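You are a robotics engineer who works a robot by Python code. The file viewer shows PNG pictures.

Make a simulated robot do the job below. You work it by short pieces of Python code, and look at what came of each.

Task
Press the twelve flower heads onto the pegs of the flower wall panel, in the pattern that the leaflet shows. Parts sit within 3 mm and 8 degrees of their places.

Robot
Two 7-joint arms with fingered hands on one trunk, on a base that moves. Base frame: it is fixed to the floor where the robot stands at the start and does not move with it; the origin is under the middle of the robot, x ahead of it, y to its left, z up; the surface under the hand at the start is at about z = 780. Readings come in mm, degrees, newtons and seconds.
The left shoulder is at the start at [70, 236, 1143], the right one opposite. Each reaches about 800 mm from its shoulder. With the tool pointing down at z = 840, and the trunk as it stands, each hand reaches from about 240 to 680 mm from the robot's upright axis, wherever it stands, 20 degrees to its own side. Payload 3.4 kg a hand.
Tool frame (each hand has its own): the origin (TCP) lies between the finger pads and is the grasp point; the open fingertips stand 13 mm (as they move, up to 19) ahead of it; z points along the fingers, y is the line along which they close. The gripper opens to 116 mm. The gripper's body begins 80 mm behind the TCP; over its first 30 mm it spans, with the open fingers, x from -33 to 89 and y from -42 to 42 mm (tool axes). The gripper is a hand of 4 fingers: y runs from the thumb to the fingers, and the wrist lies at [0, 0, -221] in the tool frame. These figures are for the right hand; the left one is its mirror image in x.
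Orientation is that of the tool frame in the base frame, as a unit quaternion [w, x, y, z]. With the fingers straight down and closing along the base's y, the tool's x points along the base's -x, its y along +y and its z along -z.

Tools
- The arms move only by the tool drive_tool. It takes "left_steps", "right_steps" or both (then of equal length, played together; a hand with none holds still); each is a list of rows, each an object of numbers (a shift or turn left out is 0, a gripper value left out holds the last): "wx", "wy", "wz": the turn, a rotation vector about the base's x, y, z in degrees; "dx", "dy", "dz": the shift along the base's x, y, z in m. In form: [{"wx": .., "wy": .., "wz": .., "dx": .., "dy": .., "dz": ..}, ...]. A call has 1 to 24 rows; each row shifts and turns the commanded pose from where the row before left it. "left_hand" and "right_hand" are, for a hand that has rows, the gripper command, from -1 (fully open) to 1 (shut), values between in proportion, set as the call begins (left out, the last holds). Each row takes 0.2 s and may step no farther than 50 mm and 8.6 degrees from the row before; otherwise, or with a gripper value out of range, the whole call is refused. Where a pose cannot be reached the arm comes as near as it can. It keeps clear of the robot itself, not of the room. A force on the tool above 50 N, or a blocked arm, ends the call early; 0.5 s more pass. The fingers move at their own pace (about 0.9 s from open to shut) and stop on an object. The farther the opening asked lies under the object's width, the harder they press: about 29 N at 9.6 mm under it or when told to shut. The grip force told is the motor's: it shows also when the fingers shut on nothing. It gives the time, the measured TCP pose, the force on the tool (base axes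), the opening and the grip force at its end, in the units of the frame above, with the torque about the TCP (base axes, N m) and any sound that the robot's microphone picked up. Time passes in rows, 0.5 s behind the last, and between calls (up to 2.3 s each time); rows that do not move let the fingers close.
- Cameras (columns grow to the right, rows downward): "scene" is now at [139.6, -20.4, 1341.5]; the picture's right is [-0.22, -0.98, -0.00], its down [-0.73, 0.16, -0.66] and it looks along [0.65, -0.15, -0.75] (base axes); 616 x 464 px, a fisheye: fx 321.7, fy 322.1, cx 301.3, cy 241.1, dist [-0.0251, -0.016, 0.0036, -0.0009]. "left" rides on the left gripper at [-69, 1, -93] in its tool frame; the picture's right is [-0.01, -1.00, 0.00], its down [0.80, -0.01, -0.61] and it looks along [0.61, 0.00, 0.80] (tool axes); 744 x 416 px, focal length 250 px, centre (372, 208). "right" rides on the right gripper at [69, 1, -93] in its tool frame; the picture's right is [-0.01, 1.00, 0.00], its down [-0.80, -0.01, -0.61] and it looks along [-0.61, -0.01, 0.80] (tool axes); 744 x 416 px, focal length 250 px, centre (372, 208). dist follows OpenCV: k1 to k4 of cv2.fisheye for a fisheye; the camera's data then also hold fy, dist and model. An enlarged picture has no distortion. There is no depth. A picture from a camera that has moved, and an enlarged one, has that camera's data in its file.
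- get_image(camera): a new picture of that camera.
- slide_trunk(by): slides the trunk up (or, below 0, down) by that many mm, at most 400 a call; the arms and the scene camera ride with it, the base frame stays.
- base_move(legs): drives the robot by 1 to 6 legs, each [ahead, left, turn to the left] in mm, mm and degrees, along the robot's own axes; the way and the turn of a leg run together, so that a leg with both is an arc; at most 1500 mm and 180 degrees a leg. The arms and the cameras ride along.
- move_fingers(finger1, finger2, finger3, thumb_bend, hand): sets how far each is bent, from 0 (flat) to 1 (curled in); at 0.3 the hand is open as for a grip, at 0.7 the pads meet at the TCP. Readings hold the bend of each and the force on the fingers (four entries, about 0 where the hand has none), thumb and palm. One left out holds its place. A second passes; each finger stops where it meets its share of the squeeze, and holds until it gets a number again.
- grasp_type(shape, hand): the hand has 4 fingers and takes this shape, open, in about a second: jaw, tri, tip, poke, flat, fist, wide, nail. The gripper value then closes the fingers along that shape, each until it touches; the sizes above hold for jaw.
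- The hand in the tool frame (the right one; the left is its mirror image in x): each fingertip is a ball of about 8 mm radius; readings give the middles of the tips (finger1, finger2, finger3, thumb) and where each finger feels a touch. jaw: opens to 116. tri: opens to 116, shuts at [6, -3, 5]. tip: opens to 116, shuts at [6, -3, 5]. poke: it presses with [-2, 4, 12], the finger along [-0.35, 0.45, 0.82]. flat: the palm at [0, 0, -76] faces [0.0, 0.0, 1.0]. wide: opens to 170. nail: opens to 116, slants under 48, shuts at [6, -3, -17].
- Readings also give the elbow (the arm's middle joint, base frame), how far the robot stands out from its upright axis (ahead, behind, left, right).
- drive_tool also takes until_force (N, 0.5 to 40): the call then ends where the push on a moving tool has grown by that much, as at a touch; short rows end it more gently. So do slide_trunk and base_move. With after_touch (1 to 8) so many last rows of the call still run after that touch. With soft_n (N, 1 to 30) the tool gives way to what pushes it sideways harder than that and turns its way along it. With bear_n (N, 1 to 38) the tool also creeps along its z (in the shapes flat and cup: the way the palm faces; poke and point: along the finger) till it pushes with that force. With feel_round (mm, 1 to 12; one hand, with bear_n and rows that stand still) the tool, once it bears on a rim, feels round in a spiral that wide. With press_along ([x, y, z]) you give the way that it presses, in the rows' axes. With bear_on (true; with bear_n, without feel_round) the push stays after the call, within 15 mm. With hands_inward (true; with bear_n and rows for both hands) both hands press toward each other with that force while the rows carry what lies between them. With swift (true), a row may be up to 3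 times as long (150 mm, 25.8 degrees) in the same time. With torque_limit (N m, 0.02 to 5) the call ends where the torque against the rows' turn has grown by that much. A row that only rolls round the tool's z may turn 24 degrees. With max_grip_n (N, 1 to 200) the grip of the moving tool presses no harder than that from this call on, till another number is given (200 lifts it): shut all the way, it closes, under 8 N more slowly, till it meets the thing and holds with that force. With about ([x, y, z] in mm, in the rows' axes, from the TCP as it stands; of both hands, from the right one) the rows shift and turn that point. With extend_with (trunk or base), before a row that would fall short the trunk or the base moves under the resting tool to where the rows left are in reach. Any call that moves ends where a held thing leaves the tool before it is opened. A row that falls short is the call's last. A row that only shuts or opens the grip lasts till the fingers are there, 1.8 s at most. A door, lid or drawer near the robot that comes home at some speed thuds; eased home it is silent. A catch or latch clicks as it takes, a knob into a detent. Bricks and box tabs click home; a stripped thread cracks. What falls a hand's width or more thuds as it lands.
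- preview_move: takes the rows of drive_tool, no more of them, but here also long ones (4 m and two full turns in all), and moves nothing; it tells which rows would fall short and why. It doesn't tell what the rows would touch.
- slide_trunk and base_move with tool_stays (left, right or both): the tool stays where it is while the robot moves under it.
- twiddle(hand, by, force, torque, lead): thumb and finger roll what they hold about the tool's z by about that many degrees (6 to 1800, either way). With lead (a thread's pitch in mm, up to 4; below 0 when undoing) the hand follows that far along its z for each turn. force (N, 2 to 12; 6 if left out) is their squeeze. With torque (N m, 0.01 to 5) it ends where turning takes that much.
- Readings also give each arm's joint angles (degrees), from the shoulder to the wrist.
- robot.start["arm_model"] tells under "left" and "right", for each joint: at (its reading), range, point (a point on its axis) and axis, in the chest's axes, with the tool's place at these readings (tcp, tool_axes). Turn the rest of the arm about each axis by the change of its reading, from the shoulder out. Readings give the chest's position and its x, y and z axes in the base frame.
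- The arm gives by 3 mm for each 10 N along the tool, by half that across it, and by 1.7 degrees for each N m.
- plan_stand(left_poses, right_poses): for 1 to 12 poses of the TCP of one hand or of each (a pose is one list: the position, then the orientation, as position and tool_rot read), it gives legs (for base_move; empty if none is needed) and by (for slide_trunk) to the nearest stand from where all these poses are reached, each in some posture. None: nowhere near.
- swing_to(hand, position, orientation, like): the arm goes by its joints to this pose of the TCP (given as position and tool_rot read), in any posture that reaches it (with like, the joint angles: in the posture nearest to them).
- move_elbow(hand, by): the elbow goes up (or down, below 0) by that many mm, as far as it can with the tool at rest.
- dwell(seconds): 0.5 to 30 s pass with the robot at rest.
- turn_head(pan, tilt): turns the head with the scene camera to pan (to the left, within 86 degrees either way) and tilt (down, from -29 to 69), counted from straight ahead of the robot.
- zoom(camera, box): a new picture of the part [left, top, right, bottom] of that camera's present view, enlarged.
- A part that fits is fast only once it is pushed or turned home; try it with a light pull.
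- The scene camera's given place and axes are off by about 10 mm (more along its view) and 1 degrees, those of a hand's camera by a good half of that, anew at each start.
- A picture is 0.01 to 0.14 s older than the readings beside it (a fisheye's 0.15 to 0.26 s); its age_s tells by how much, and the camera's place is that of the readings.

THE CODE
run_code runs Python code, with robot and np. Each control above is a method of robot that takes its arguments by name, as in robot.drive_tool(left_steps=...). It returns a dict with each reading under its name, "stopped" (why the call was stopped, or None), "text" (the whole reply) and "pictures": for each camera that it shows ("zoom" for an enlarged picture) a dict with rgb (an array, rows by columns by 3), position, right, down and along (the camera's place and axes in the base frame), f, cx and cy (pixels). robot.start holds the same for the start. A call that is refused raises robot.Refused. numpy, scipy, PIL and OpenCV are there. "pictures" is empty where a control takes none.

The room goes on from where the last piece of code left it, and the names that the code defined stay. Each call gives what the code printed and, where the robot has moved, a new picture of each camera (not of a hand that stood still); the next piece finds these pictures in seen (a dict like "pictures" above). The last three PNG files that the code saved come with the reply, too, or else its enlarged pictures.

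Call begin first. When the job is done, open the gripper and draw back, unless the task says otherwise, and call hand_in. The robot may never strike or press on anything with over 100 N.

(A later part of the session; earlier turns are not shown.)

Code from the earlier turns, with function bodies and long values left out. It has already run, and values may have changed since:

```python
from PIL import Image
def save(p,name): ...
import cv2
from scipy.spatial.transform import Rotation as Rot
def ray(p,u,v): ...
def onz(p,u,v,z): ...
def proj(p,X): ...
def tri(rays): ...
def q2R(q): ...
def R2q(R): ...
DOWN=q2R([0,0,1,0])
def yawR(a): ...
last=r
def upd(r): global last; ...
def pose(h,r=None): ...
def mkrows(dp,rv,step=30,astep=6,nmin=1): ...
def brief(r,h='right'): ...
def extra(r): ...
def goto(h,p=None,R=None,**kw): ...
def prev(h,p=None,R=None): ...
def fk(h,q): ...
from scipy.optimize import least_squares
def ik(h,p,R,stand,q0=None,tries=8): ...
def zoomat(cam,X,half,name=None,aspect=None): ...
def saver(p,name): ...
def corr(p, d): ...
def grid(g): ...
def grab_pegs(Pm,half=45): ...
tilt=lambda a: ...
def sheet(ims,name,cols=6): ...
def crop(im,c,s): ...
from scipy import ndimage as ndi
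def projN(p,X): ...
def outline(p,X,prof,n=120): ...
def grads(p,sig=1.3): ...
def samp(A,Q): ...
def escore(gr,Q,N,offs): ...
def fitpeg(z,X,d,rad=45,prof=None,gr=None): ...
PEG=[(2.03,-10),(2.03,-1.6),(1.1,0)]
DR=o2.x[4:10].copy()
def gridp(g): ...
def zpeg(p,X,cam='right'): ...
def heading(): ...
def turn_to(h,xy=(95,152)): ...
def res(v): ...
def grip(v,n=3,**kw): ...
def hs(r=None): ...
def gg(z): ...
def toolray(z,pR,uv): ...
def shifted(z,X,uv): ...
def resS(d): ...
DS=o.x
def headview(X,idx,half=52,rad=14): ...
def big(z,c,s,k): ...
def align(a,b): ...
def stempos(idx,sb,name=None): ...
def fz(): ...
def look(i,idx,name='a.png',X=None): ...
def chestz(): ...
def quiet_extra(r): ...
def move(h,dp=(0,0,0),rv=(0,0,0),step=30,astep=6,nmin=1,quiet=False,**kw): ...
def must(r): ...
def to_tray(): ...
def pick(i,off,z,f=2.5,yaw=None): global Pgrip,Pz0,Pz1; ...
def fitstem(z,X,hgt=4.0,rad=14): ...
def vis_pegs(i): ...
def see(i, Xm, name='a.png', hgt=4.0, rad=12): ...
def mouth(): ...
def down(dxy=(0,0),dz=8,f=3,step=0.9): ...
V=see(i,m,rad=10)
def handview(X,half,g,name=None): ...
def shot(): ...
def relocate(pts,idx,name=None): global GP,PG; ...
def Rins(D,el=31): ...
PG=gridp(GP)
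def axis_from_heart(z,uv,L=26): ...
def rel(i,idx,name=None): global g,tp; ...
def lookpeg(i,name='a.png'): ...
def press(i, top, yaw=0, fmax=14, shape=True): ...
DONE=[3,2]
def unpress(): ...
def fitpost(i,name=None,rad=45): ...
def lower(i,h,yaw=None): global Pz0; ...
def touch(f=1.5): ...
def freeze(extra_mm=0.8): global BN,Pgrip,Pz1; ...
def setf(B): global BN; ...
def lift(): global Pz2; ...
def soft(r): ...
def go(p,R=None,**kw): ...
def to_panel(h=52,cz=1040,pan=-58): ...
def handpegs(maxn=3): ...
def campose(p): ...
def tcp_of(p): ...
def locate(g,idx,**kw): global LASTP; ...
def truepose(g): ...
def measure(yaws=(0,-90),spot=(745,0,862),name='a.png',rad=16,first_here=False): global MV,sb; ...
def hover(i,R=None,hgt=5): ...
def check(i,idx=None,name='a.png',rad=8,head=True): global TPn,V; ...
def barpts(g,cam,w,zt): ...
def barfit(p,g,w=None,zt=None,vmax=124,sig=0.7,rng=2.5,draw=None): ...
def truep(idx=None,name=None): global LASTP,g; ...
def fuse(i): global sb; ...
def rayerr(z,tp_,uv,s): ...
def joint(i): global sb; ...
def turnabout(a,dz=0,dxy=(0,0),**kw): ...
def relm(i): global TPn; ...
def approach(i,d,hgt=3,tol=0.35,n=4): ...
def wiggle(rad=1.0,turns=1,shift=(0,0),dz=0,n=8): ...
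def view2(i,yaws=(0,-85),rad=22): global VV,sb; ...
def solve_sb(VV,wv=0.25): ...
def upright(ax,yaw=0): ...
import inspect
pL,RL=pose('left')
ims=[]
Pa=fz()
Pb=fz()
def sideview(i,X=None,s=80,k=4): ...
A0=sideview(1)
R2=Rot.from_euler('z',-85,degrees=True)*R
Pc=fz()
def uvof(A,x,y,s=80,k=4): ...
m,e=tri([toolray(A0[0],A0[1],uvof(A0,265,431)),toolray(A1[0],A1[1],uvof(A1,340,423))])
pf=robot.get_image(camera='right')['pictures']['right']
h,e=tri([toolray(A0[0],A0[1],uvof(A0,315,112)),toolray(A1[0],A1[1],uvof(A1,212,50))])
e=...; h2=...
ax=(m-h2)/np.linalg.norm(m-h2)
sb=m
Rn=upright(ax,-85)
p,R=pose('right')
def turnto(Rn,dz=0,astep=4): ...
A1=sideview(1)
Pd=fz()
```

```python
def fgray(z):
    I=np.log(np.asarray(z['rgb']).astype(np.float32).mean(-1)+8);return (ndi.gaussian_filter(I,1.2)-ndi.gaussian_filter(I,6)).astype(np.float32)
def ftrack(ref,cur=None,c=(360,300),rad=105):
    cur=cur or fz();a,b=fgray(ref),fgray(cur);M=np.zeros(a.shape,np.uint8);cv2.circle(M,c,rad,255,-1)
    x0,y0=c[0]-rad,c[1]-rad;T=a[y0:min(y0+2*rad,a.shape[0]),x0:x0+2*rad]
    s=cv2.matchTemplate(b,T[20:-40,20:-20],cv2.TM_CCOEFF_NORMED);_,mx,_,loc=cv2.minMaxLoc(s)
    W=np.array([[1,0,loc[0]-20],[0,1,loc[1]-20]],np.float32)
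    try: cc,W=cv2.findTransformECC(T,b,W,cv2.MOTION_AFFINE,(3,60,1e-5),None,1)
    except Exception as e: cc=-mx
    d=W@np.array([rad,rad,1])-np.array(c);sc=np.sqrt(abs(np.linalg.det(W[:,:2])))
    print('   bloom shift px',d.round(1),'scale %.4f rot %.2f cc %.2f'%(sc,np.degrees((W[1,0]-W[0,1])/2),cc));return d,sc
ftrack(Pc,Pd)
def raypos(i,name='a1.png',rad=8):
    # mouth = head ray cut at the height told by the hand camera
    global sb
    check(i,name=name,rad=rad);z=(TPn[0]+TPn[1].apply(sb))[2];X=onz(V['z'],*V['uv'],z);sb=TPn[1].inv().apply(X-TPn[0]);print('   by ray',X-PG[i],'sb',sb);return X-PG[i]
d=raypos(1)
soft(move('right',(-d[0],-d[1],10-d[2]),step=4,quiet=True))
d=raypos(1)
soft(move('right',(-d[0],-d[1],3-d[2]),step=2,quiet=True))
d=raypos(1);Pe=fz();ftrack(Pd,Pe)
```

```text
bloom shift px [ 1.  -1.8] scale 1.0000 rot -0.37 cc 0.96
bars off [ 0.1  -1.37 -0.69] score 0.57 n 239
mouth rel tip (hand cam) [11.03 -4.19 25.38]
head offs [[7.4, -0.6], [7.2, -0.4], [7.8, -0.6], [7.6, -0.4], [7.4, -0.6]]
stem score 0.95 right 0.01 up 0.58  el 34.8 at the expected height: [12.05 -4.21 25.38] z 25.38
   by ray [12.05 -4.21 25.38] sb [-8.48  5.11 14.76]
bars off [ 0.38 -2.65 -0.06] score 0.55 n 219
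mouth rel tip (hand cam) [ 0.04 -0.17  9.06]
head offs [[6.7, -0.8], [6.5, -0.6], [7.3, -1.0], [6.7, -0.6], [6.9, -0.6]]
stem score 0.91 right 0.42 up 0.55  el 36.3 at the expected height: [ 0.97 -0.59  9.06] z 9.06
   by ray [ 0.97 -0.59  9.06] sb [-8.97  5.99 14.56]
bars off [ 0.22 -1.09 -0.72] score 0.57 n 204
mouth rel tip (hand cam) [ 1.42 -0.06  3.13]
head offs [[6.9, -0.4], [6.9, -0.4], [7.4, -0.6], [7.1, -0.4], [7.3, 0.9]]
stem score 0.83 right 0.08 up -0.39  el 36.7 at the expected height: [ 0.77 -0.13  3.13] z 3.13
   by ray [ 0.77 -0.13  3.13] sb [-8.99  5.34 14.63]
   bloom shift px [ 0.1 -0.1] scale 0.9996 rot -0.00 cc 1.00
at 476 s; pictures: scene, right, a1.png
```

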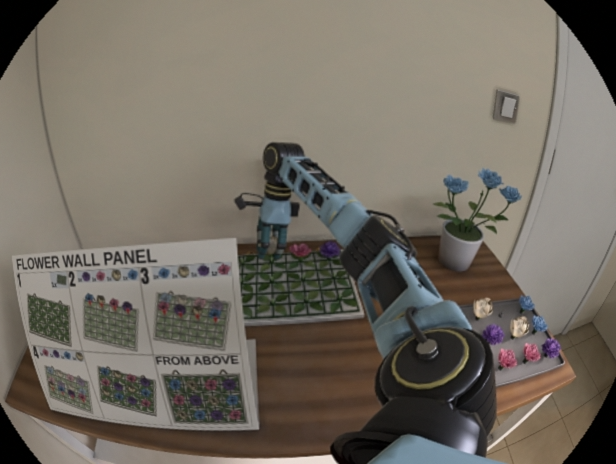

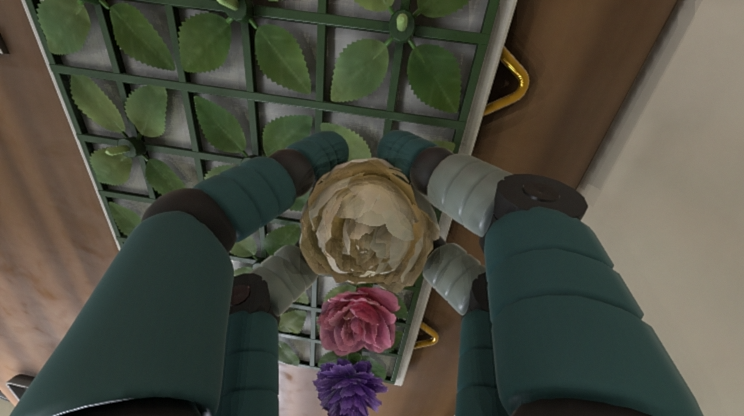

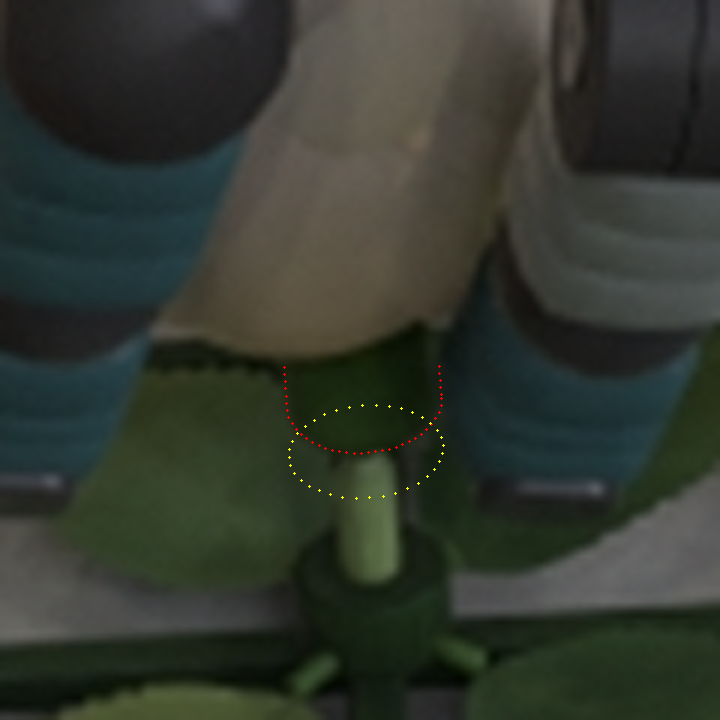

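```python
def creep(n,dz=0.6,dxy=(0,0),thr=1.2,ref=None):
    ref=ref or fz()
    for k in range(n):
        soft(move('right',(dxy[0]*(k==0),dxy[1]*(k==0),-dz),quiet=True))
        print(k,'z',pose('right')[0],'F',last['right_force'],end='');d,sc=ftrack(ref)
        if np.linalg.norm(d)>thr or abs(sc-1)>0.005: return k
    return None
k=creep(12,dxy=(-0.4,0.1),ref=Pe);print(k)
check(1,name='a1.png',rad=6)
print('mouth if on the tip:',onz(V['z'],*V['uv'],PG[1][2])-PG[1])
```

```text
0 z [836.9 189.3 832. ] F [-0.8, 0.5, 0.7]   bloom shift px [-0. -0.] scale 1.0001 rot 0.01 cc 1.00
1 z [836.8 189.2 831.9] F [0.0, 0.5, 0.6]   bloom shift px [-0. -0.] scale 1.0000 rot -0.00 cc 1.00
2 z [836.6 189.9 831.4] F [-0.3, 0.7, -0.7]   bloom shift px [-0. -0.] scale 1.0001 rot 0.00 cc 1.00
3 z [836.7 190.  831.3] F [0.0, 0.5, 0.4]   bloom shift px [-0. -0.] scale 1.0000 rot 0.00 cc 1.00
4 z [836.3 190.4 830.9] F [-0.3, -0.6, 0.4]   bloom shift px [-0. -0.] scale 1.0002 rot 0.01 cc 1.00
5 z [836.2 189.2 830.5] F [0.1, 0.4, -0.2]   bloom shift px [-0. -0.] scale 1.0003 rot -0.01 cc 0.99
6 z [835.9 190.  828.8] F [0.2, -0.2, -0.8]   bloom shift px [-0.8  0.5] scale 1.0008 rot 0.53 cc 0.98
7 z [836.  189.8 828.9] F [-0.5, -0.5, -0.2]   bloom shift px [-1.8  4.9] scale 1.0081 rot 0.57 cc 0.96
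7
bars off [ 0.37 -1.55  1.66] score 0.55 n 199
mouth rel tip (hand cam) [-0.65 -0.42 -1.48]
head offs [[6.9, -1.0], [6.5, -0.6], [7.4, -1.0], [6.9, -0.8]]
stem score 0.84 right -0.28 up 0.32  el 37.0 at the expected height: [-0.12 -0.15 -1.48] z -1.48
mouth if on the tip: [-2.08 -0.14  0.  ]
at 479 s; pictures: scene, right, a1.png
```

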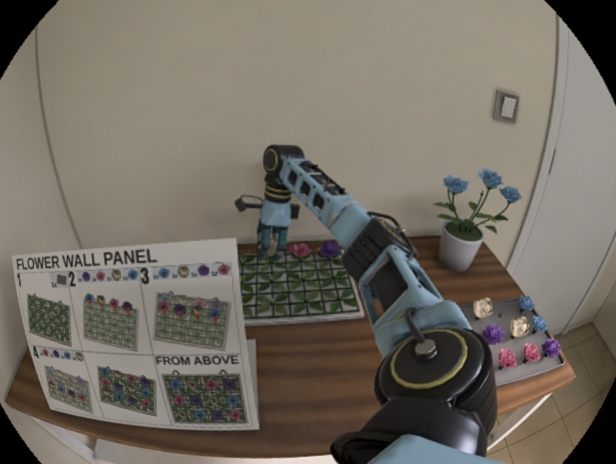

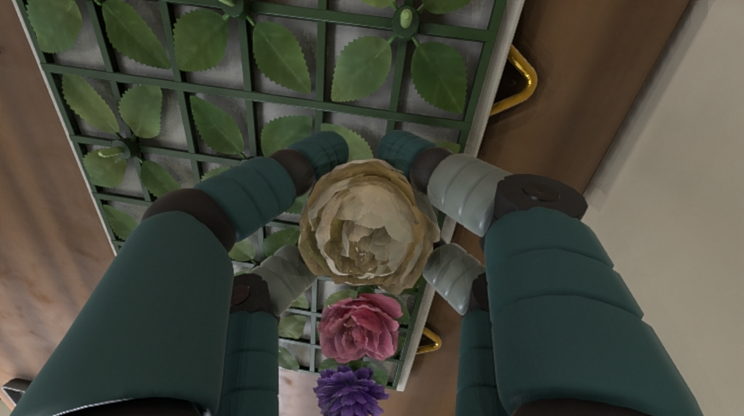

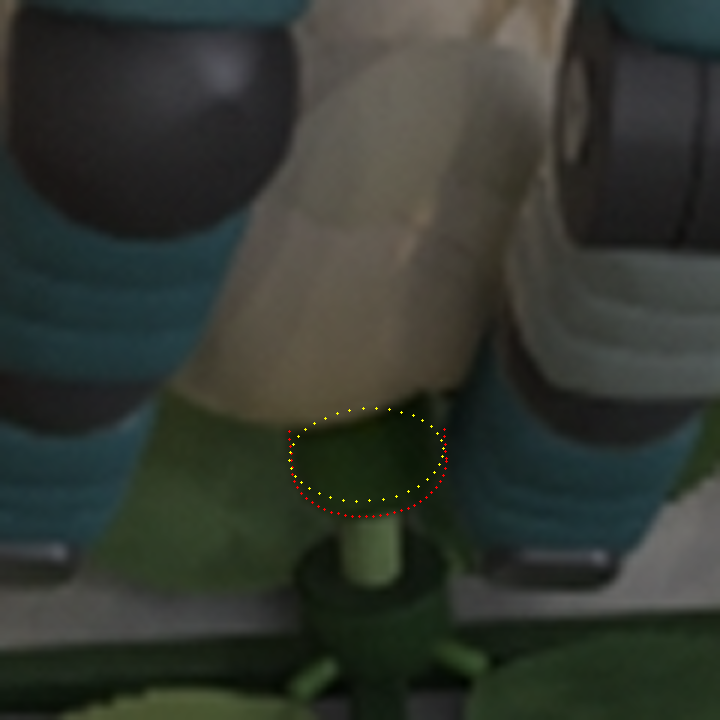

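```python
soft(move('right',(0,0,3.5),step=1,quiet=True));ftrack(Pe)
S=robot.get_image(camera='scene')['pictures']['scene']
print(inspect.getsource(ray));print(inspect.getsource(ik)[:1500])
print(S['position'],'leaflet TL',onz(S,12,255,1033),'TR',onz(S,237,236,1033),'BR',onz(S,259,428,780),'BL',onz(S,48,413,780))
upd(robot.turn_head(pan=0,tilt=15));save(robot.get_image(camera='scene')['pictures']['scene'],'a1.png')
upd(robot.turn_head(pan=-58,tilt=34))
print(last['left_joint angles'],last['left_elbow'],{k:v for k,v in robot.start['arm_model']['left'].items() if k!='joints'} if isinstance(robot.start['arm_model']['left'],dict) else robot.start['arm_model']['left'])
```

```text
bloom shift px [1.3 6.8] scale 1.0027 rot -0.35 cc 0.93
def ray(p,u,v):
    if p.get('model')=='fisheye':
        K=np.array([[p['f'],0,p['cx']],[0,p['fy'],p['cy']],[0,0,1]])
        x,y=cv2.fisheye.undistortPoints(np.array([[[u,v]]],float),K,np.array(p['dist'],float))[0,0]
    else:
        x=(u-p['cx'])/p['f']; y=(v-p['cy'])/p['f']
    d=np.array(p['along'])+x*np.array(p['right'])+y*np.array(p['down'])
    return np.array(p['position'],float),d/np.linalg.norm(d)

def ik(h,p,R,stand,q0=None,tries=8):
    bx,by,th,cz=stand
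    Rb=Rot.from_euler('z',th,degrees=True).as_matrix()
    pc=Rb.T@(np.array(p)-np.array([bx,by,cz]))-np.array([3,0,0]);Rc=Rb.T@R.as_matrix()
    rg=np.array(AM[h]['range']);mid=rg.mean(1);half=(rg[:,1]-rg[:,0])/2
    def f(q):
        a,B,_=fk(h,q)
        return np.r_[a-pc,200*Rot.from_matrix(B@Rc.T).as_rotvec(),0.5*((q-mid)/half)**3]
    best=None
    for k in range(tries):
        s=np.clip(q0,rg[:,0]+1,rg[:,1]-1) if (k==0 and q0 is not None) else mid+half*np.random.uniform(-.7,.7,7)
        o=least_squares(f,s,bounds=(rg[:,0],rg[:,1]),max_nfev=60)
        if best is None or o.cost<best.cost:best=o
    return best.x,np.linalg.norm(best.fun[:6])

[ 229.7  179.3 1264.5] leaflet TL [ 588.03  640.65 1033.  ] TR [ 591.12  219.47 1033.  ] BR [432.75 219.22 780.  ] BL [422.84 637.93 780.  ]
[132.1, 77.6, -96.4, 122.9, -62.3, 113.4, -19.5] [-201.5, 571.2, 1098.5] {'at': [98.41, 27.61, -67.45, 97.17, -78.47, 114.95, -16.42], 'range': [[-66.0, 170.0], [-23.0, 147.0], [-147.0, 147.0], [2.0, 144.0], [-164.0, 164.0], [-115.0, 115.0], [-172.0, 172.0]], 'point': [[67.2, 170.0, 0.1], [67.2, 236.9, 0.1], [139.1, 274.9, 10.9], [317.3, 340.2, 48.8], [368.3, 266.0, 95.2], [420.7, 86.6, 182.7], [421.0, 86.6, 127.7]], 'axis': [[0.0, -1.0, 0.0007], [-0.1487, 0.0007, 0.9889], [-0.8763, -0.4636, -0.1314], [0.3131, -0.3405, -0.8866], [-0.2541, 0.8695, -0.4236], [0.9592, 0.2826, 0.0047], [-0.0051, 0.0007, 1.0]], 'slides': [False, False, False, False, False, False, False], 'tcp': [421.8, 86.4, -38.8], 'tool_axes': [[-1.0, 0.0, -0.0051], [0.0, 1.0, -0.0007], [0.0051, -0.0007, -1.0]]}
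at 484 s; pictures: scene, right, a1.png
```

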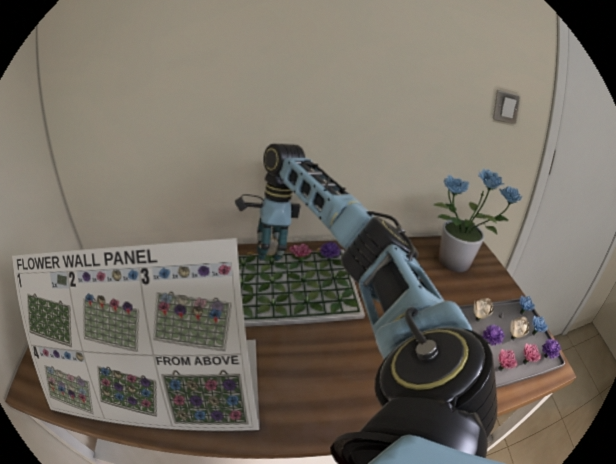

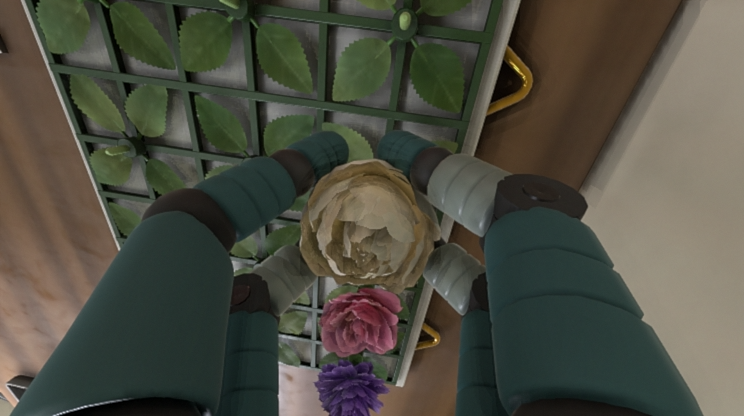

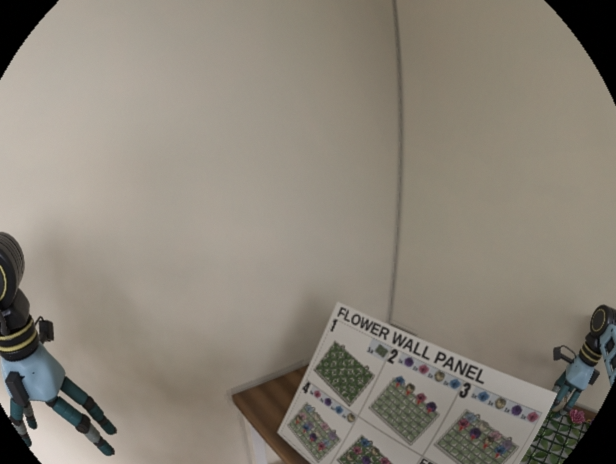

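```python
soft(move('right',(0,0,10),step=3,quiet=True));ftrack(Pe)
def leftR(az,el,cam,tgt):
    z=np.array([np.cos(np.radians(el))*np.cos(np.radians(az)),np.cos(np.radians(el))*np.sin(np.radians(az)),np.sin(np.radians(el))])
    t=np.array(tgt,float)-cam;t/=np.linalg.norm(t);x=t-z*(t@z);x/=np.linalg.norm(x);R=Rot.from_matrix(np.array([x,np.cross(z,x),z]).T)
    return cam-R.apply([-69,1,-93]),R,np.degrees(np.arccos(t@z))
st=(96,147.3,50.9,chestz());q0=np.array(last['left_joint angles'])
for cam in ([600,560,1165],[580,520,1165],[560,560,1165]):
  for az,el in ((-25,-8),(-35,-5),(-20,-20)):
    p,R,a=leftR(az,el,np.array(cam,float),[790,160,813]);q,e=ik('left',p,R,st,q0,tries=3)
    print(cam,az,el,'off-axis %.0f'%a,'tcp',p.round(),'wrist',(p+R.apply([0,0,-221])).round(),q.round(),'err %.1f'%e)
```

```text
bloom shift px [1.2 6.7] scale 1.0026 rot -0.29 cc 0.93
[600, 560, 1165] -25 -8 off-axis 47 tcp [ 657.  481. 1103.] wrist [ 459.  573. 1134.] [ 94.  -4. -74.  44. -45.  35. -99.] err 0.0
[600, 560, 1165] -35 -5 off-axis 43 tcp [ 649.  477. 1101.] wrist [ 469.  603. 1120.] [  94.  -12.  -71.   24.  -31.   52. -127.] err 0.0
[600, 560, 1165] -20 -20 off-axis 43 tcp [ 650.  481. 1096.] wrist [ 455.  553. 1172.] [100.  -4. -79.  46. -60.  39. -66.] err 0.0
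[580, 520, 1165] -25 -8 off-axis 45 tcp [ 638.  445. 1099.] wrist [ 440.  537. 1130.] [ 92.   2. -75.  62. -58.  28. -89.] err 0.0
[580, 520, 1165] -35 -5 off-axis 42 tcp [ 632.  442. 1097.] wrist [ 452.  568. 1116.] [  89.   -2.  -70.   51.  -41.   40. -121.] err 0.0
[580, 520, 1165] -20 -20 off-axis 39 tcp [ 630.  445. 1093.] wrist [ 435.  516. 1168.] [100.   2. -80.  63. -72.  35. -54.] err 0.0
[560, 560, 1165] -25 -8 off-axis 43 tcp [ 617.  482. 1102.] wrist [ 419.  574. 1133.] [ 90.   7. -73.  63. -56.  31. -89.] err 0.0
[560, 560, 1165] -35 -5 off-axis 40 tcp [ 610.  479. 1099.] wrist [ 430.  605. 1118.] [  87.    3.  -66.   53.  -43.   45. -118.] err 0.0
[560, 560, 1165] -20 -20 off-axis 39 tcp [ 610.  481. 1097.] wrist [ 415.  552. 1172.] [ 98.   7. -77.  65. -71.  38. -54.] err 0.0
at 485 s; pictures: scene, right, 986_zoom.png
```

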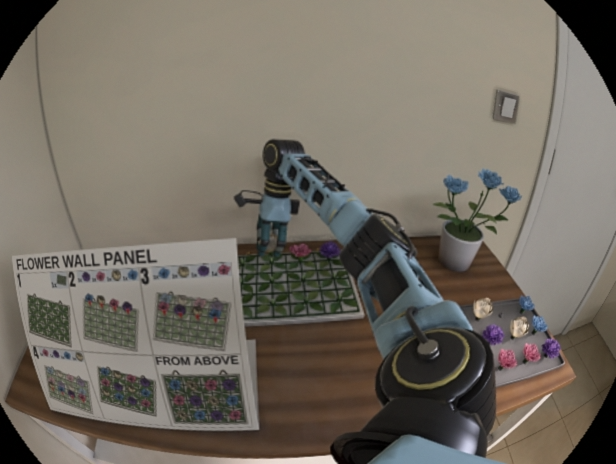

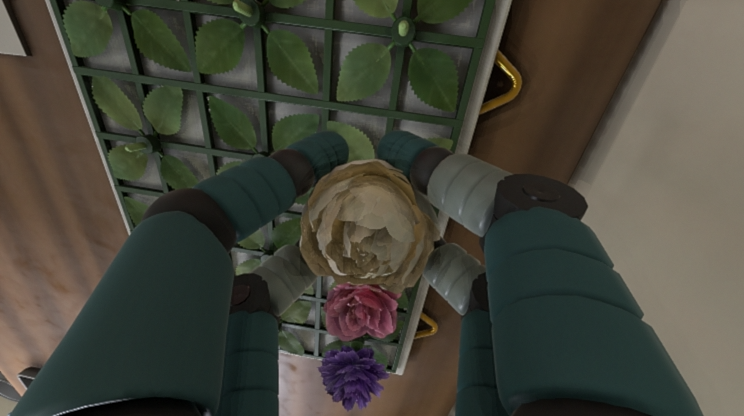

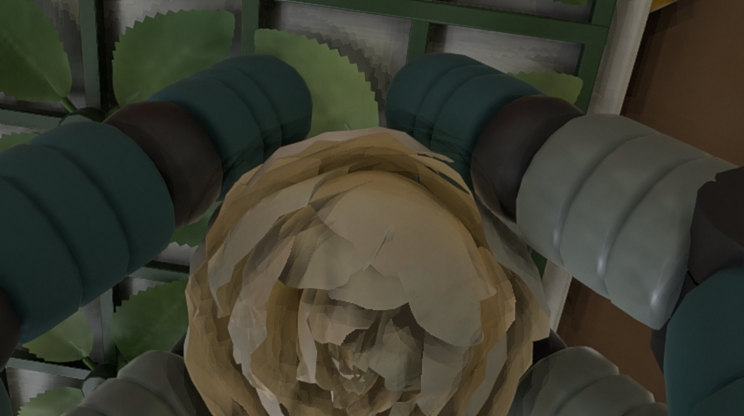

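```python
pLW,RLW,a=leftR(-35,-3,np.array([545,555,1192.]),[790,160,813]);print(pLW,a)
r=upd(robot.drive_tool(left_steps=[{}],left_hand=0.0))
print(prev('left',[330,480,1180],RLW)[:400])
r=must(goto('left',[150,560,1130],step=30));
print(prev('left',[330,480,1190],RLW)[:400])
```

```text
[ 599.86  476.99 1126.3 ] 41.884332663392044
every row is in reach
left fingertips at the last pose, as now bent (base frame): [[359.0, 511.0, 1179.0], [346.0, 498.0, 1146.0], [310.0, 444.0, 1179.0], [322.0, 456.0, 1213.0]]
left pos [ 150.1  559.9 1130.6] rot [ 0.12  0.   70.72] F [0.8, 0.9, 0.1] w 57.3 g 0.0 stop None
every row is in reach
left fingertips at the last pose, as now bent (base frame): [[357.0, 512.0, 1188.0], [345.0, 499.0, 1155.0], [309.0, 444.0, 1188.0], [321.0, 457.0, 1222.0]]
at 489 s; pictures: scene, left
```

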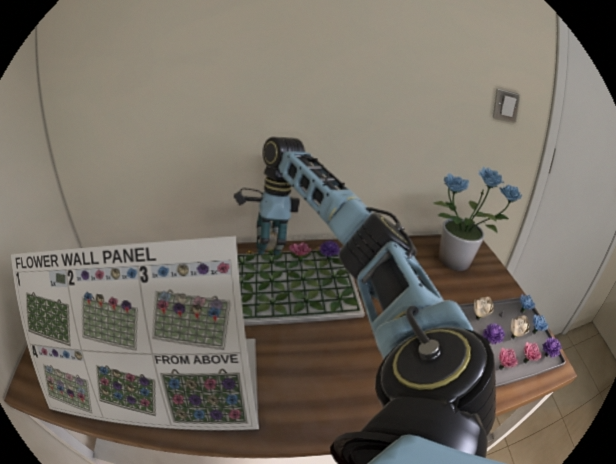

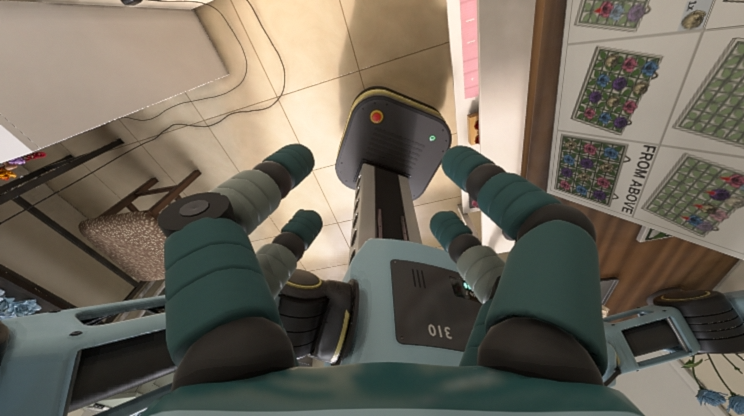

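```python
S=seen['scene'];o_,d_=ray(S,52,170);Xw=o_+d_*(941-o_[0])/d_[0];print('room corner',Xw,'table corner',onz(S,7,405,780),last['left_elbow'])
if Xw[1]>760:
    r=must(goto('left',[380,470,1190],RLW,step=30,astep=7));print(r['left_elbow'],r['left_joint angles'],chestz())
    r=must(goto('left',[540,477,1165],RLW,step=25));print(r['left_elbow'],r['left_joint angles'],chestz())
    brief(last);ftrack(Pe)
    zL=zoomat('left',PG[1]+[0,0,10],62,'a1.png')
```

```text
room corner [ 941.    756.33 1059.94] table corner [409.42 771.74 780.  ] [-117.3, 560.8, 1206.3]
at 489 s; pictures: none, as the robot has not moved
```

```python
r=must(goto('left',[380,470,1190],RLW,step=30,astep=7));print(r['left_elbow'],r['left_joint angles'],chestz())
r=must(goto('left',[540,477,1165],RLW,step=25));print(r['left_elbow'],r['left_joint angles'],chestz())
brief(last);ftrack(Pe)
zL=zoomat('left',PG[1]+[0,0,10],62,'a1.png')
```

```text
left pos [ 380.9  471.8 1189.9] rot [-45.12 -74.19  -6.45] F [-0.2, 0.2, 0.0] w 57.6 g 0.0 stop None
[-78.9, 621.6, 1081.3] [99.3, 52.0, -70.7, 110.0, -29.1, 34.9, -104.1] 1038.4
left pos [ 540.6  474.7 1164.9] rot [-45.02 -74.73  -6.2 ] F [-0.3, -1.0, 1.2] w 57.6 g 0.1 stop None
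[64.9, 605.8, 1080.2] [96.7, 21.1, -74.7, 77.0, -31.7, 35.3, -114.8] 1040.2
right pos [837.9 189.7 844.5] rot [  3.9   14.48 -84.26] F [-0.3, 0.1, 0.4] w 11.1 g 0.0 stop None
   bloom shift px [0.6 6.3] scale 1.0018 rot -0.16 cc 0.93
at 496 s; pictures: scene, left, a1.png
```

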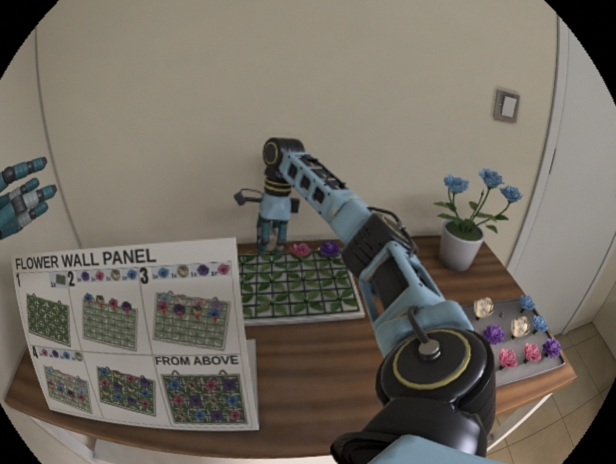

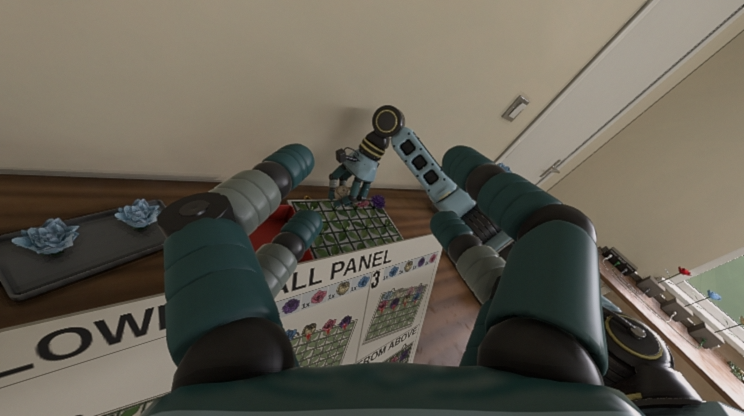

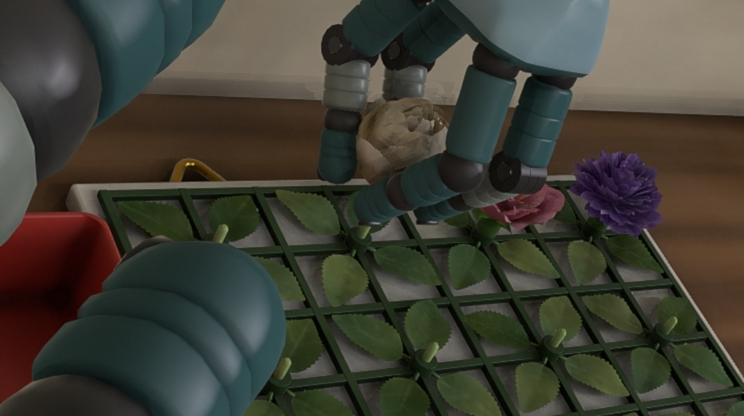

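```python
r=upd(robot.drive_tool(left_steps=[{}],left_hand=-0.4))
r=must(goto('left',[595,477,1140],RLW,step=15,until_force=3));print(r['left_fingertips'],chestz())
CL=np.array(robot.get_image(camera='left')['pictures']['left']['position']);CH=np.array(robot.get_image(camera='scene')['pictures']['scene']['position']);print(CL,CH)
def fingerpts(tips=None):
    P=[];Rr=[]
    for t in np.array(tips if tips is not None else last['right_fingertips']):
        s=np.sign(t[1]);a=t;b=t+[0,11*s,-13.8];c=t+[0,37*s,-32];d=np.array([t[0],33*s,-80])
        for u,v,r0,r1 in((a,b,8.3,9),(b,c,9,10.5),(c,d,10.5,10.5)):
            for w in np.linspace(0,1,8):P.append(u+(v-u)*w);Rr.append(r0+(r1-r0)*w)
    return np.array(P),np.array(Rr)
def visfrac(R,X,C):
    P,Rr=fingerpts();P=R.apply(P-sb);d=(C-X)/np.linalg.norm(C-X);rt=np.cross(d,[0,0,1]);rt/=np.linalg.norm(rt);fw=np.cross([0,0,1],rt)
    Q=[5.35*(np.cos(a)*rt+np.sin(a)*fw*np.sign(fw@d)) for a in np.linspace(0,np.pi,9)]
    out=''
    for q in Q:
        w=P-q;t=w@d;dist=np.linalg.norm(w-t[:,None]*d,axis=1);out+='.' if ((dist<Rr+0.3)&(t>0)).any() else 'o'
    return out
for y in range(-150,61,10):
    R=upright(ax,y);print(y,visfrac(R,PG[1],CH),visfrac(R,PG[1],CL))
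zL=zoomat('left',PG[1]+[0,0,10],62,'a1.png')
```

```text
left pos [ 594.8  479.2 1139.5] rot [-45.19 -74.68  -6.33] F [-0.2, 0.0, 0.2] w 81.1 g 0.0 stop None
[[-19.6, 49.2, 5.2], [18.5, 48.5, 4.9], [19.0, -47.8, 5.2], [-19.0, -48.1, 5.1]] 1040.2
[ 539.6  556.3 1203.5] [ 231.9  179.3 1262.9]
-150 .....oooo ooooo....
-140 .......oo ooooooo..
-130 ......... ...oooooo
-120 ......... .........
-110 ......... .........
-100 ooooo.... .........
-90 oooooo... .........
-80 ooooooooo oo.......
-70 ..ooooooo ooooo....
-60 ....ooo.. ...oooooo
-50 ......... .....oooo
-40 ......... .......oo
-30 o........ .........
-20 oooo..... .........
-10 ..ooooo.. .........
0 .....oooo .........
10 .......oo .........
20 ......... .........
30 ......... ..ooo....
40 ......... ...oooooo
50 ......... ......ooo
60 ......... .........
at 499 s; pictures: scene, left, a1.png
```

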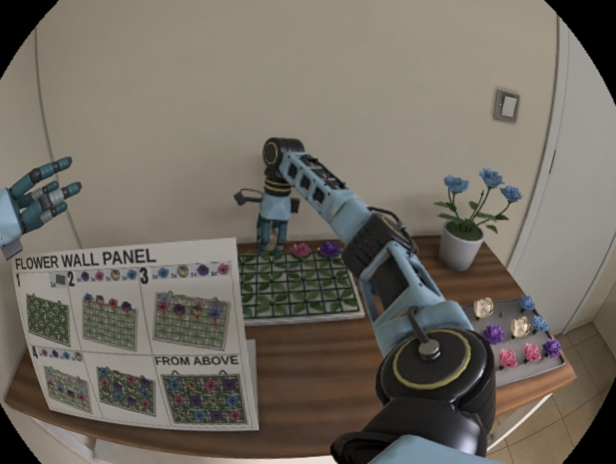

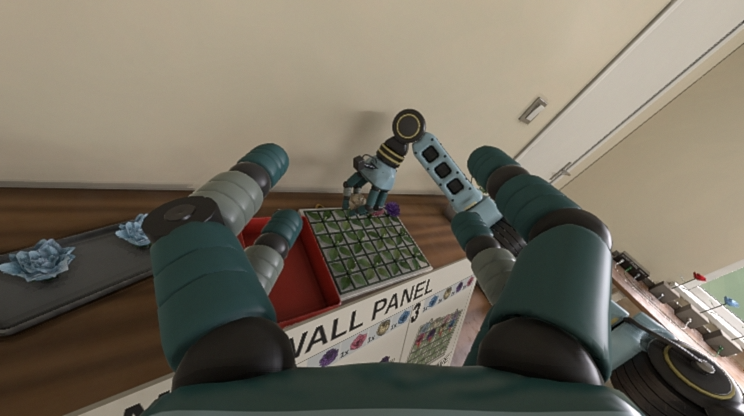

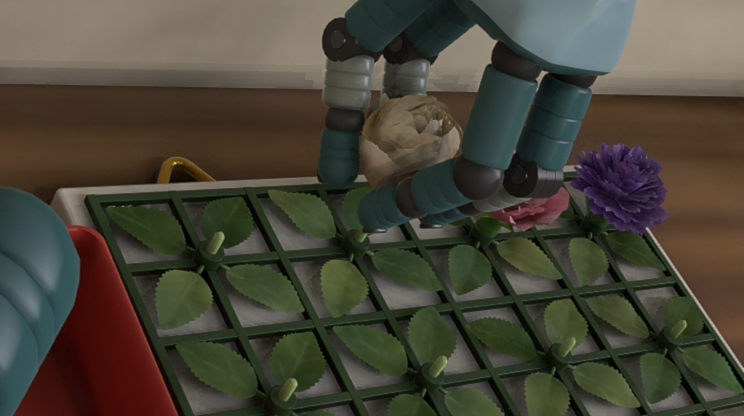

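```python
turnto(upright(ax,-68),astep=3)
DL=np.zeros(6)
z=zoomat('left',PG[5],62);gr=grads(z,0.9);c=corr(z,DL);im=np.asarray(z['rgb']).astype(np.uint8).copy();obs={}
for j in (0,4,5,6,7,8,9,10):
    u0=projN(c,PG[j])
    if not(20<u0[0]<724 and 15<u0[1]<395):continue
    u,s,Q=fitpeg(c,PG[j],np.zeros(6),rad=30,gr=gr);print(j,u-u0,round(s,2))
    if s>0.7:obs[j]=u
    for q in Q[::2]: cv2.circle(im,(int(q[0]),int(q[1])),0,(255,0,0),-1)
Image.fromarray(cv2.resize(im,None,fx=1.8,fy=1.8,interpolation=cv2.INTER_CUBIC)).save('a1.png')
```

```text
0 [10.3 -1.9] 0.93
4 [ 9.9 -3.9] 0.9
5 [ 7.1 -3.2] 0.83
6 [ 5.2 -2.6] 0.71
7 [ 3.4 -2.6] 0.82
9 [ 6.7 -5.6] 0.89
10 [ 4.3 -4.5] 0.76
at 502 s; pictures: scene, right, a1.png
```

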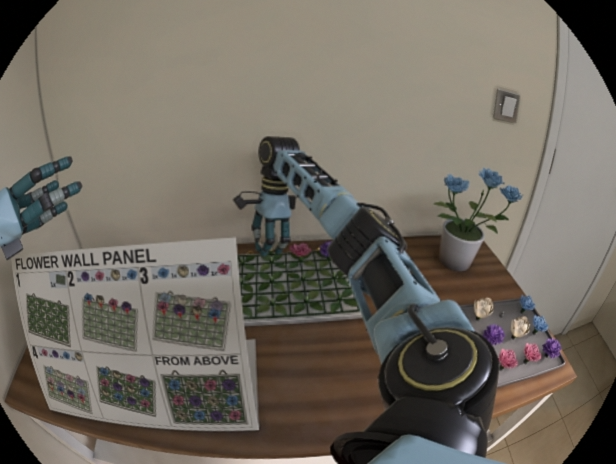

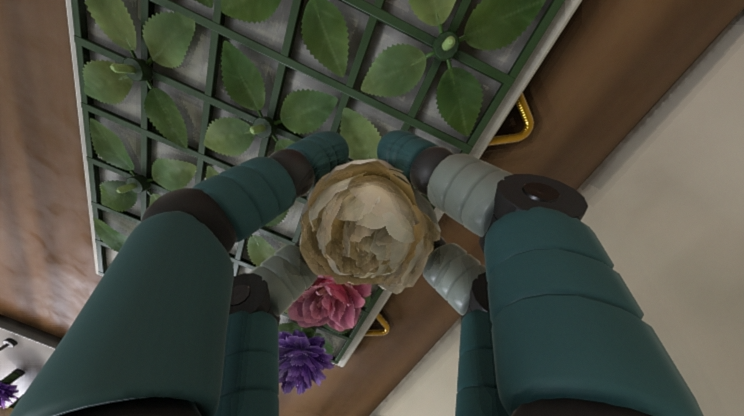

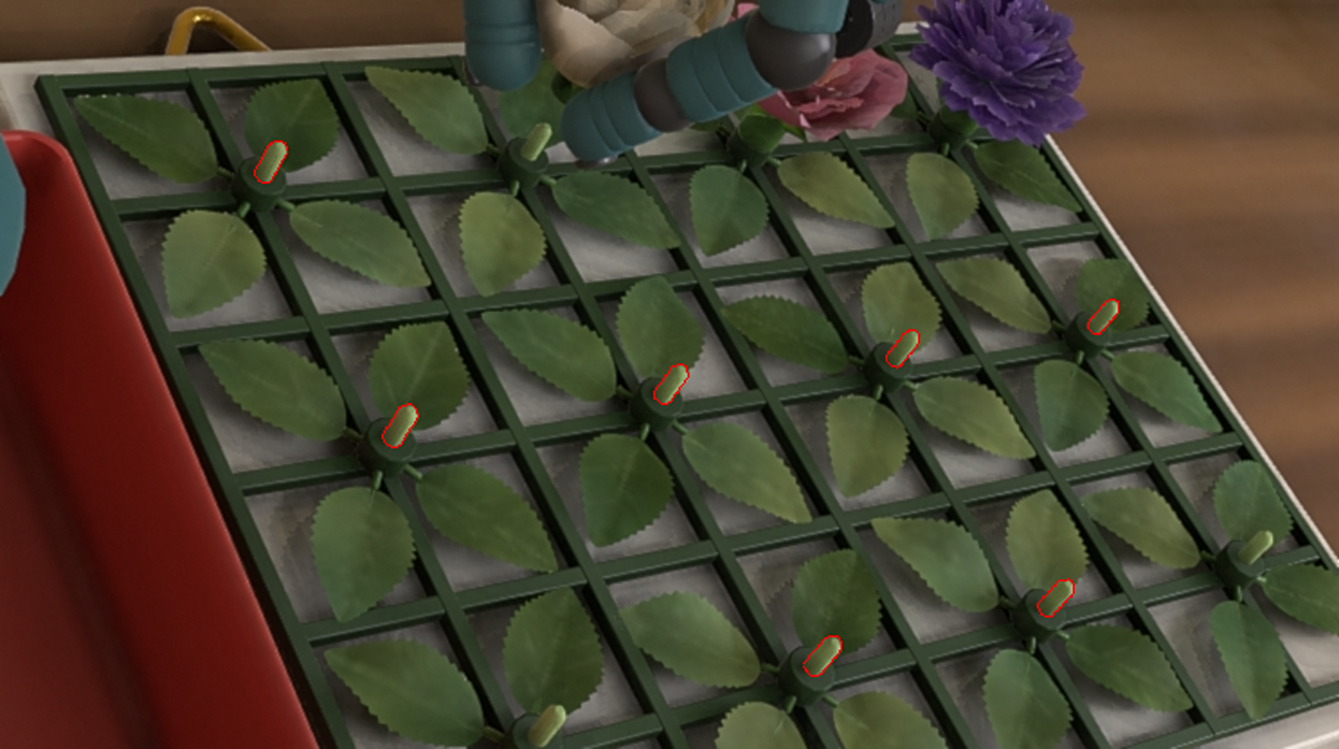

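```python
o=least_squares(lambda d:np.r_[np.concatenate([projN(corr(z,d),PG[j])-u for j,u in obs.items()])/0.3,d[:3]/8,d[3:]/1],np.zeros(6));DL=o.x;print(DL,o.fun[:-6].round(1))
VS=12.;VH=20   # virtual view: px per mm, half width in mm
def pegcam(cam,i,X=None,rad=14):
    X=PG[i] if X is None else X
    z=corr(zoomat(cam,X+([-15,0,0] if cam=='scene' else [0,0,0]),51 if cam=='scene' else 62),DS if cam=='scene' else DL);gr=grads(z,0.9);offs=[];w=[]
    H,W=np.asarray(z['rgb']).shape[:2]
    for j in range(12):
        u0=projN(z,PG[j])
        if j in DONE or not(20<u0[0]<W-20 and 20<u0[1]<H-25) or np.linalg.norm(PG[j]-X)>160:continue
        u,s,Q=fitpeg(z,PG[j],np.zeros(6),rad=rad,gr=gr)
        if s>0.72:offs.append(u-u0)
    offs=np.array(offs)
    if len(offs):
        m=np.median(offs,0);k=np.linalg.norm(offs-m,axis=1)<1.2
        if k.any():m=offs[k].mean(0)
        z['cx']+=m[0];z['cy']+=m[1];print('  ',cam,'shift',m.round(1),'n',int(k.sum()),'of',len(offs),'sd',offs[k].std(0).round(2) if k.any() else None)
    else: print('  ',cam,'NO PEGS')
    return z
def virt(z,X,vs=VS,vh=VH,up=6):
    C=np.array(z['position']);a=(X-C);D=np.linalg.norm(a);a/=D;rt=np.cross(a,[0,0,1]);rt/=np.linalg.norm(rt);dn=np.cross(a,rt)
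    n=int(2*vh*vs);v=dict(position=C,right=rt,down=dn,along=a,f=vs*D,cx=n/2,cy=n/2+up*vs)
    uu,vv=np.meshgrid(np.arange(n)+.5,np.arange(n)+.5);P=C+D*a+((uu-v['cx'])/vs)[...,None]*rt+((vv-v['cy'])/vs)[...,None]*dn
    q=(projN(z,P)-0.5).astype(np.float32);v['rgb']=cv2.remap(np.asarray(z['rgb']).astype(np.uint8),q[...,0],q[...,1],cv2.INTER_CUBIC);return v
def bright(im,k=None):
    im=np.asarray(im).astype(np.float32);k=k or 95/np.percentile(im,70);return np.clip(im*k,0,255).astype(np.uint8)
def dots(im,Q,col=(255,0,0),r=1):
    for q in Q: cv2.circle(im,(int(q[0]),int(q[1])),r,col,-1)
def show2(vs,i,X=None,name='a1.png'):
    ims=[]
    for v in vs:
        im=bright(v['rgb']);Q,N=outline(v,PG[i],PEG,n=40);dots(im,Q,(0,255,255),0)
        if X is not None:
            Q,N=outline(v,X,[(5.1,0),(5.35,0.4),(5.35,7)],n=70);dots(im,Q[Q[:,1]>projN(v,X+[0,0,6])[1]],(255,0,0),1)
        ims.append(im)
    sheet(ims,name,len(ims))
d=relm(1);soft(move('right',(-d[0],-d[1],3.5-d[2]),step=3,quiet=True));d=relm(1)
VV2=[virt(pegcam(c,1),PG[1],vs=16) for c in ('scene','left')];show2(VV2,1,PG[1]+d)
```

```text
[-3.14  0.3  -7.18 -0.01  0.06 -0.03] [-0.2  0.1  0.2  0.   0.4 -0.3 -0.3 -0.7  0.1  0.7 -0.4  0.5  0.2 -0.4]
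bars off [ 0.92 -0.94 -0.33] score 0.55 n 243
   mouth rel tip [ 0.19  0.42 12.59]
bars off [-0.13 -1.64 -1.14] score 0.55 n 228
   mouth rel tip [-0.25 -1.    3.11]
   scene shift [ 7.5 -0.3] n 7 of 7 sd [0.21 0.39]
   left shift [-0.3 -0.1] n 6 of 6 sd [0.29 0.2 ]
at 503 s; pictures: scene, right, a1.png
```

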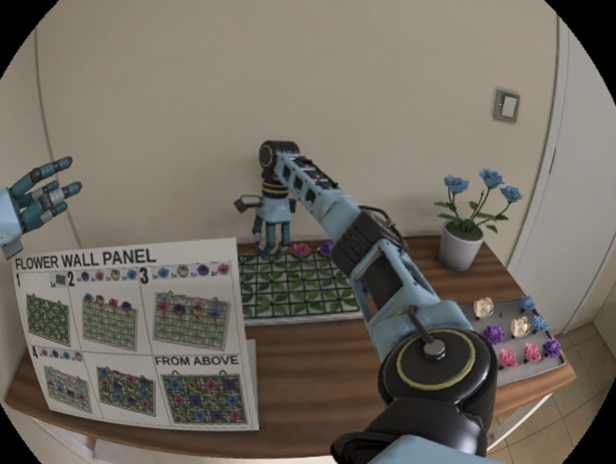

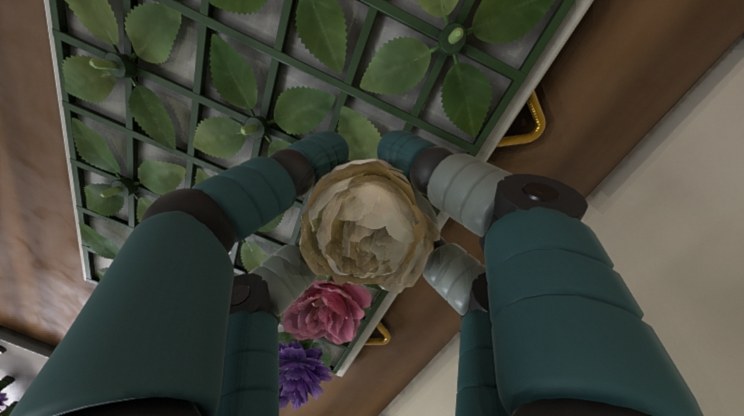

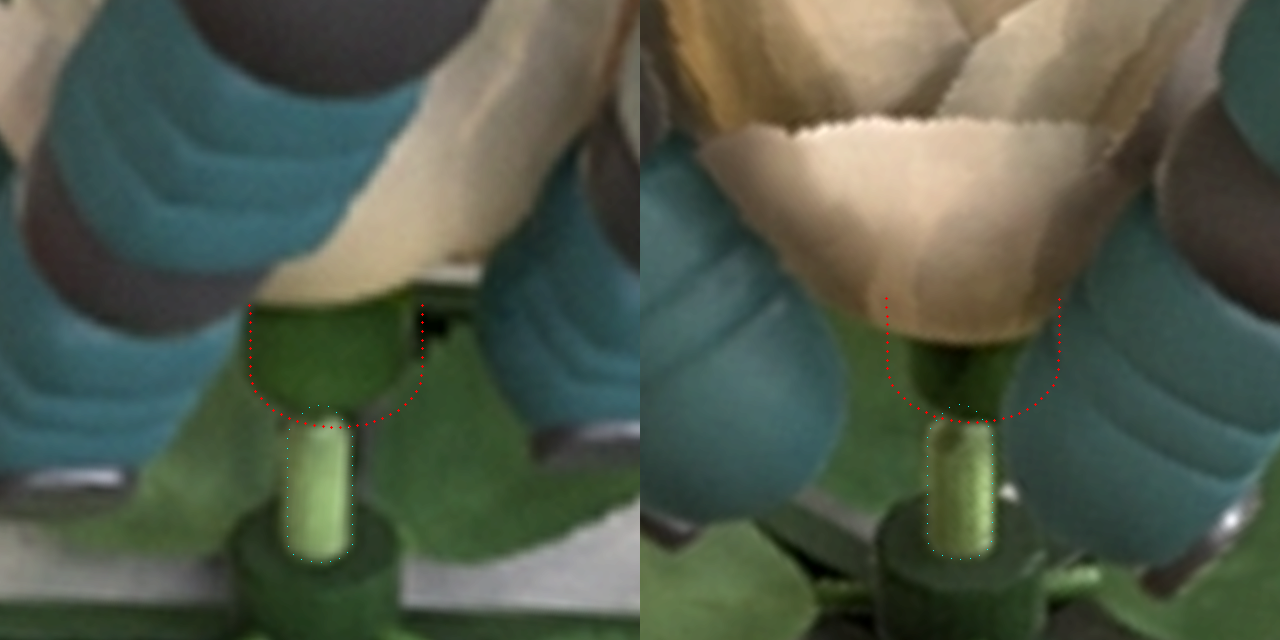

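```python
def stemmaps(v):
    A=np.asarray(v['rgb']).astype(np.float32);s=v['f']/np.linalg.norm(np.array(v['position'])-PG[1])/16
    A=ndi.gaussian_filter(A,(2*s,2*s,0));I=np.log(A+8)
    F=np.stack([I[...,1],2*(I[...,1]-I[...,0]),2*(I[...,1]-I[...,2])],-1)
    gx=ndi.gaussian_filter(F,(3*s,3*s,0),order=(0,1,0))*16*s;gy=ndi.gaussian_filter(F,(3*s,3*s,0),order=(1,0,0))*16*s
    teal=(A[...,2]>0.93*A[...,1])&(A[...,0]<0.8*A[...,1]);teal=ndi.binary_opening(teal,iterations=4)
    return gx,gy,ndi.binary_dilation(teal,iterations=int(7*s))
STEM=[(5.0,0),(5.3,0.5),(5.3,14)]
def fit3(vs,X0,rng=3.5,hgt=3.5):
    data=[]
    for v in vs:
        gx,gy,m=stemmaps(v);Q,N=outline(v,X0,STEM,n=200);k=Q[:,1]>projN(v,X0+[0,0,hgt])[1];Q=Q[k];N=N[k]
        sc_=v['f']/np.linalg.norm(np.array(v['position'])-X0);a=np.arange(-rng*1.75,rng*1.75+.01,0.125)*sc_
        offs=np.stack(np.meshgrid(a,a),-1).reshape(-1,2);QQ=Q[None]+offs[:,None]-0.5
        d=samp(gx,QQ)*N[None,:,0,None]+samp(gy,QQ)*N[None,:,1,None];s=np.tanh(np.linalg.norm(d,axis=-1)/0.45)
        mm=ndi.map_coordinates(m.astype(np.float32),[QQ[...,1],QQ[...,0]],order=0)>0.5;s[mm]=0.45
        data.append((v,a,s.mean(1).reshape(len(a),len(a)),projN(v,X0)))
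    def sc(X):
        out=[]
        for v,a,S,u0 in data:
            o=(projN(v,X)-u0-a[0])/(a[1]-a[0]);out.append(ndi.map_coordinates(S,[o[:,1],o[:,0]],order=1))
        return np.array(out)
    a=np.arange(-rng,rng+.01,0.1);G=X0+np.stack(np.meshgrid(a,a,a),-1).reshape(-1,3);s=sc(G);k=s.sum(0).argmax()
    print('   fit scores',s[:,k].round(2),'best alone',[round(float(d[2].max()),2) for d in data]);return G[k]
X=fit3(VV2,PG[1]+[-1.5,0,4.5],rng=2.5);print(X-PG[1]);show2(VV2,1,X);ftrack(Pe)
```

```text
fit scores [0.81 0.49] best alone [0.81, 0.78]
[-0.7 -0.2  4.4]
   bloom shift px [0.2 5.8] scale 1.0011 rot 0.05 cc 0.91
at 503 s; pictures: a1.png
```

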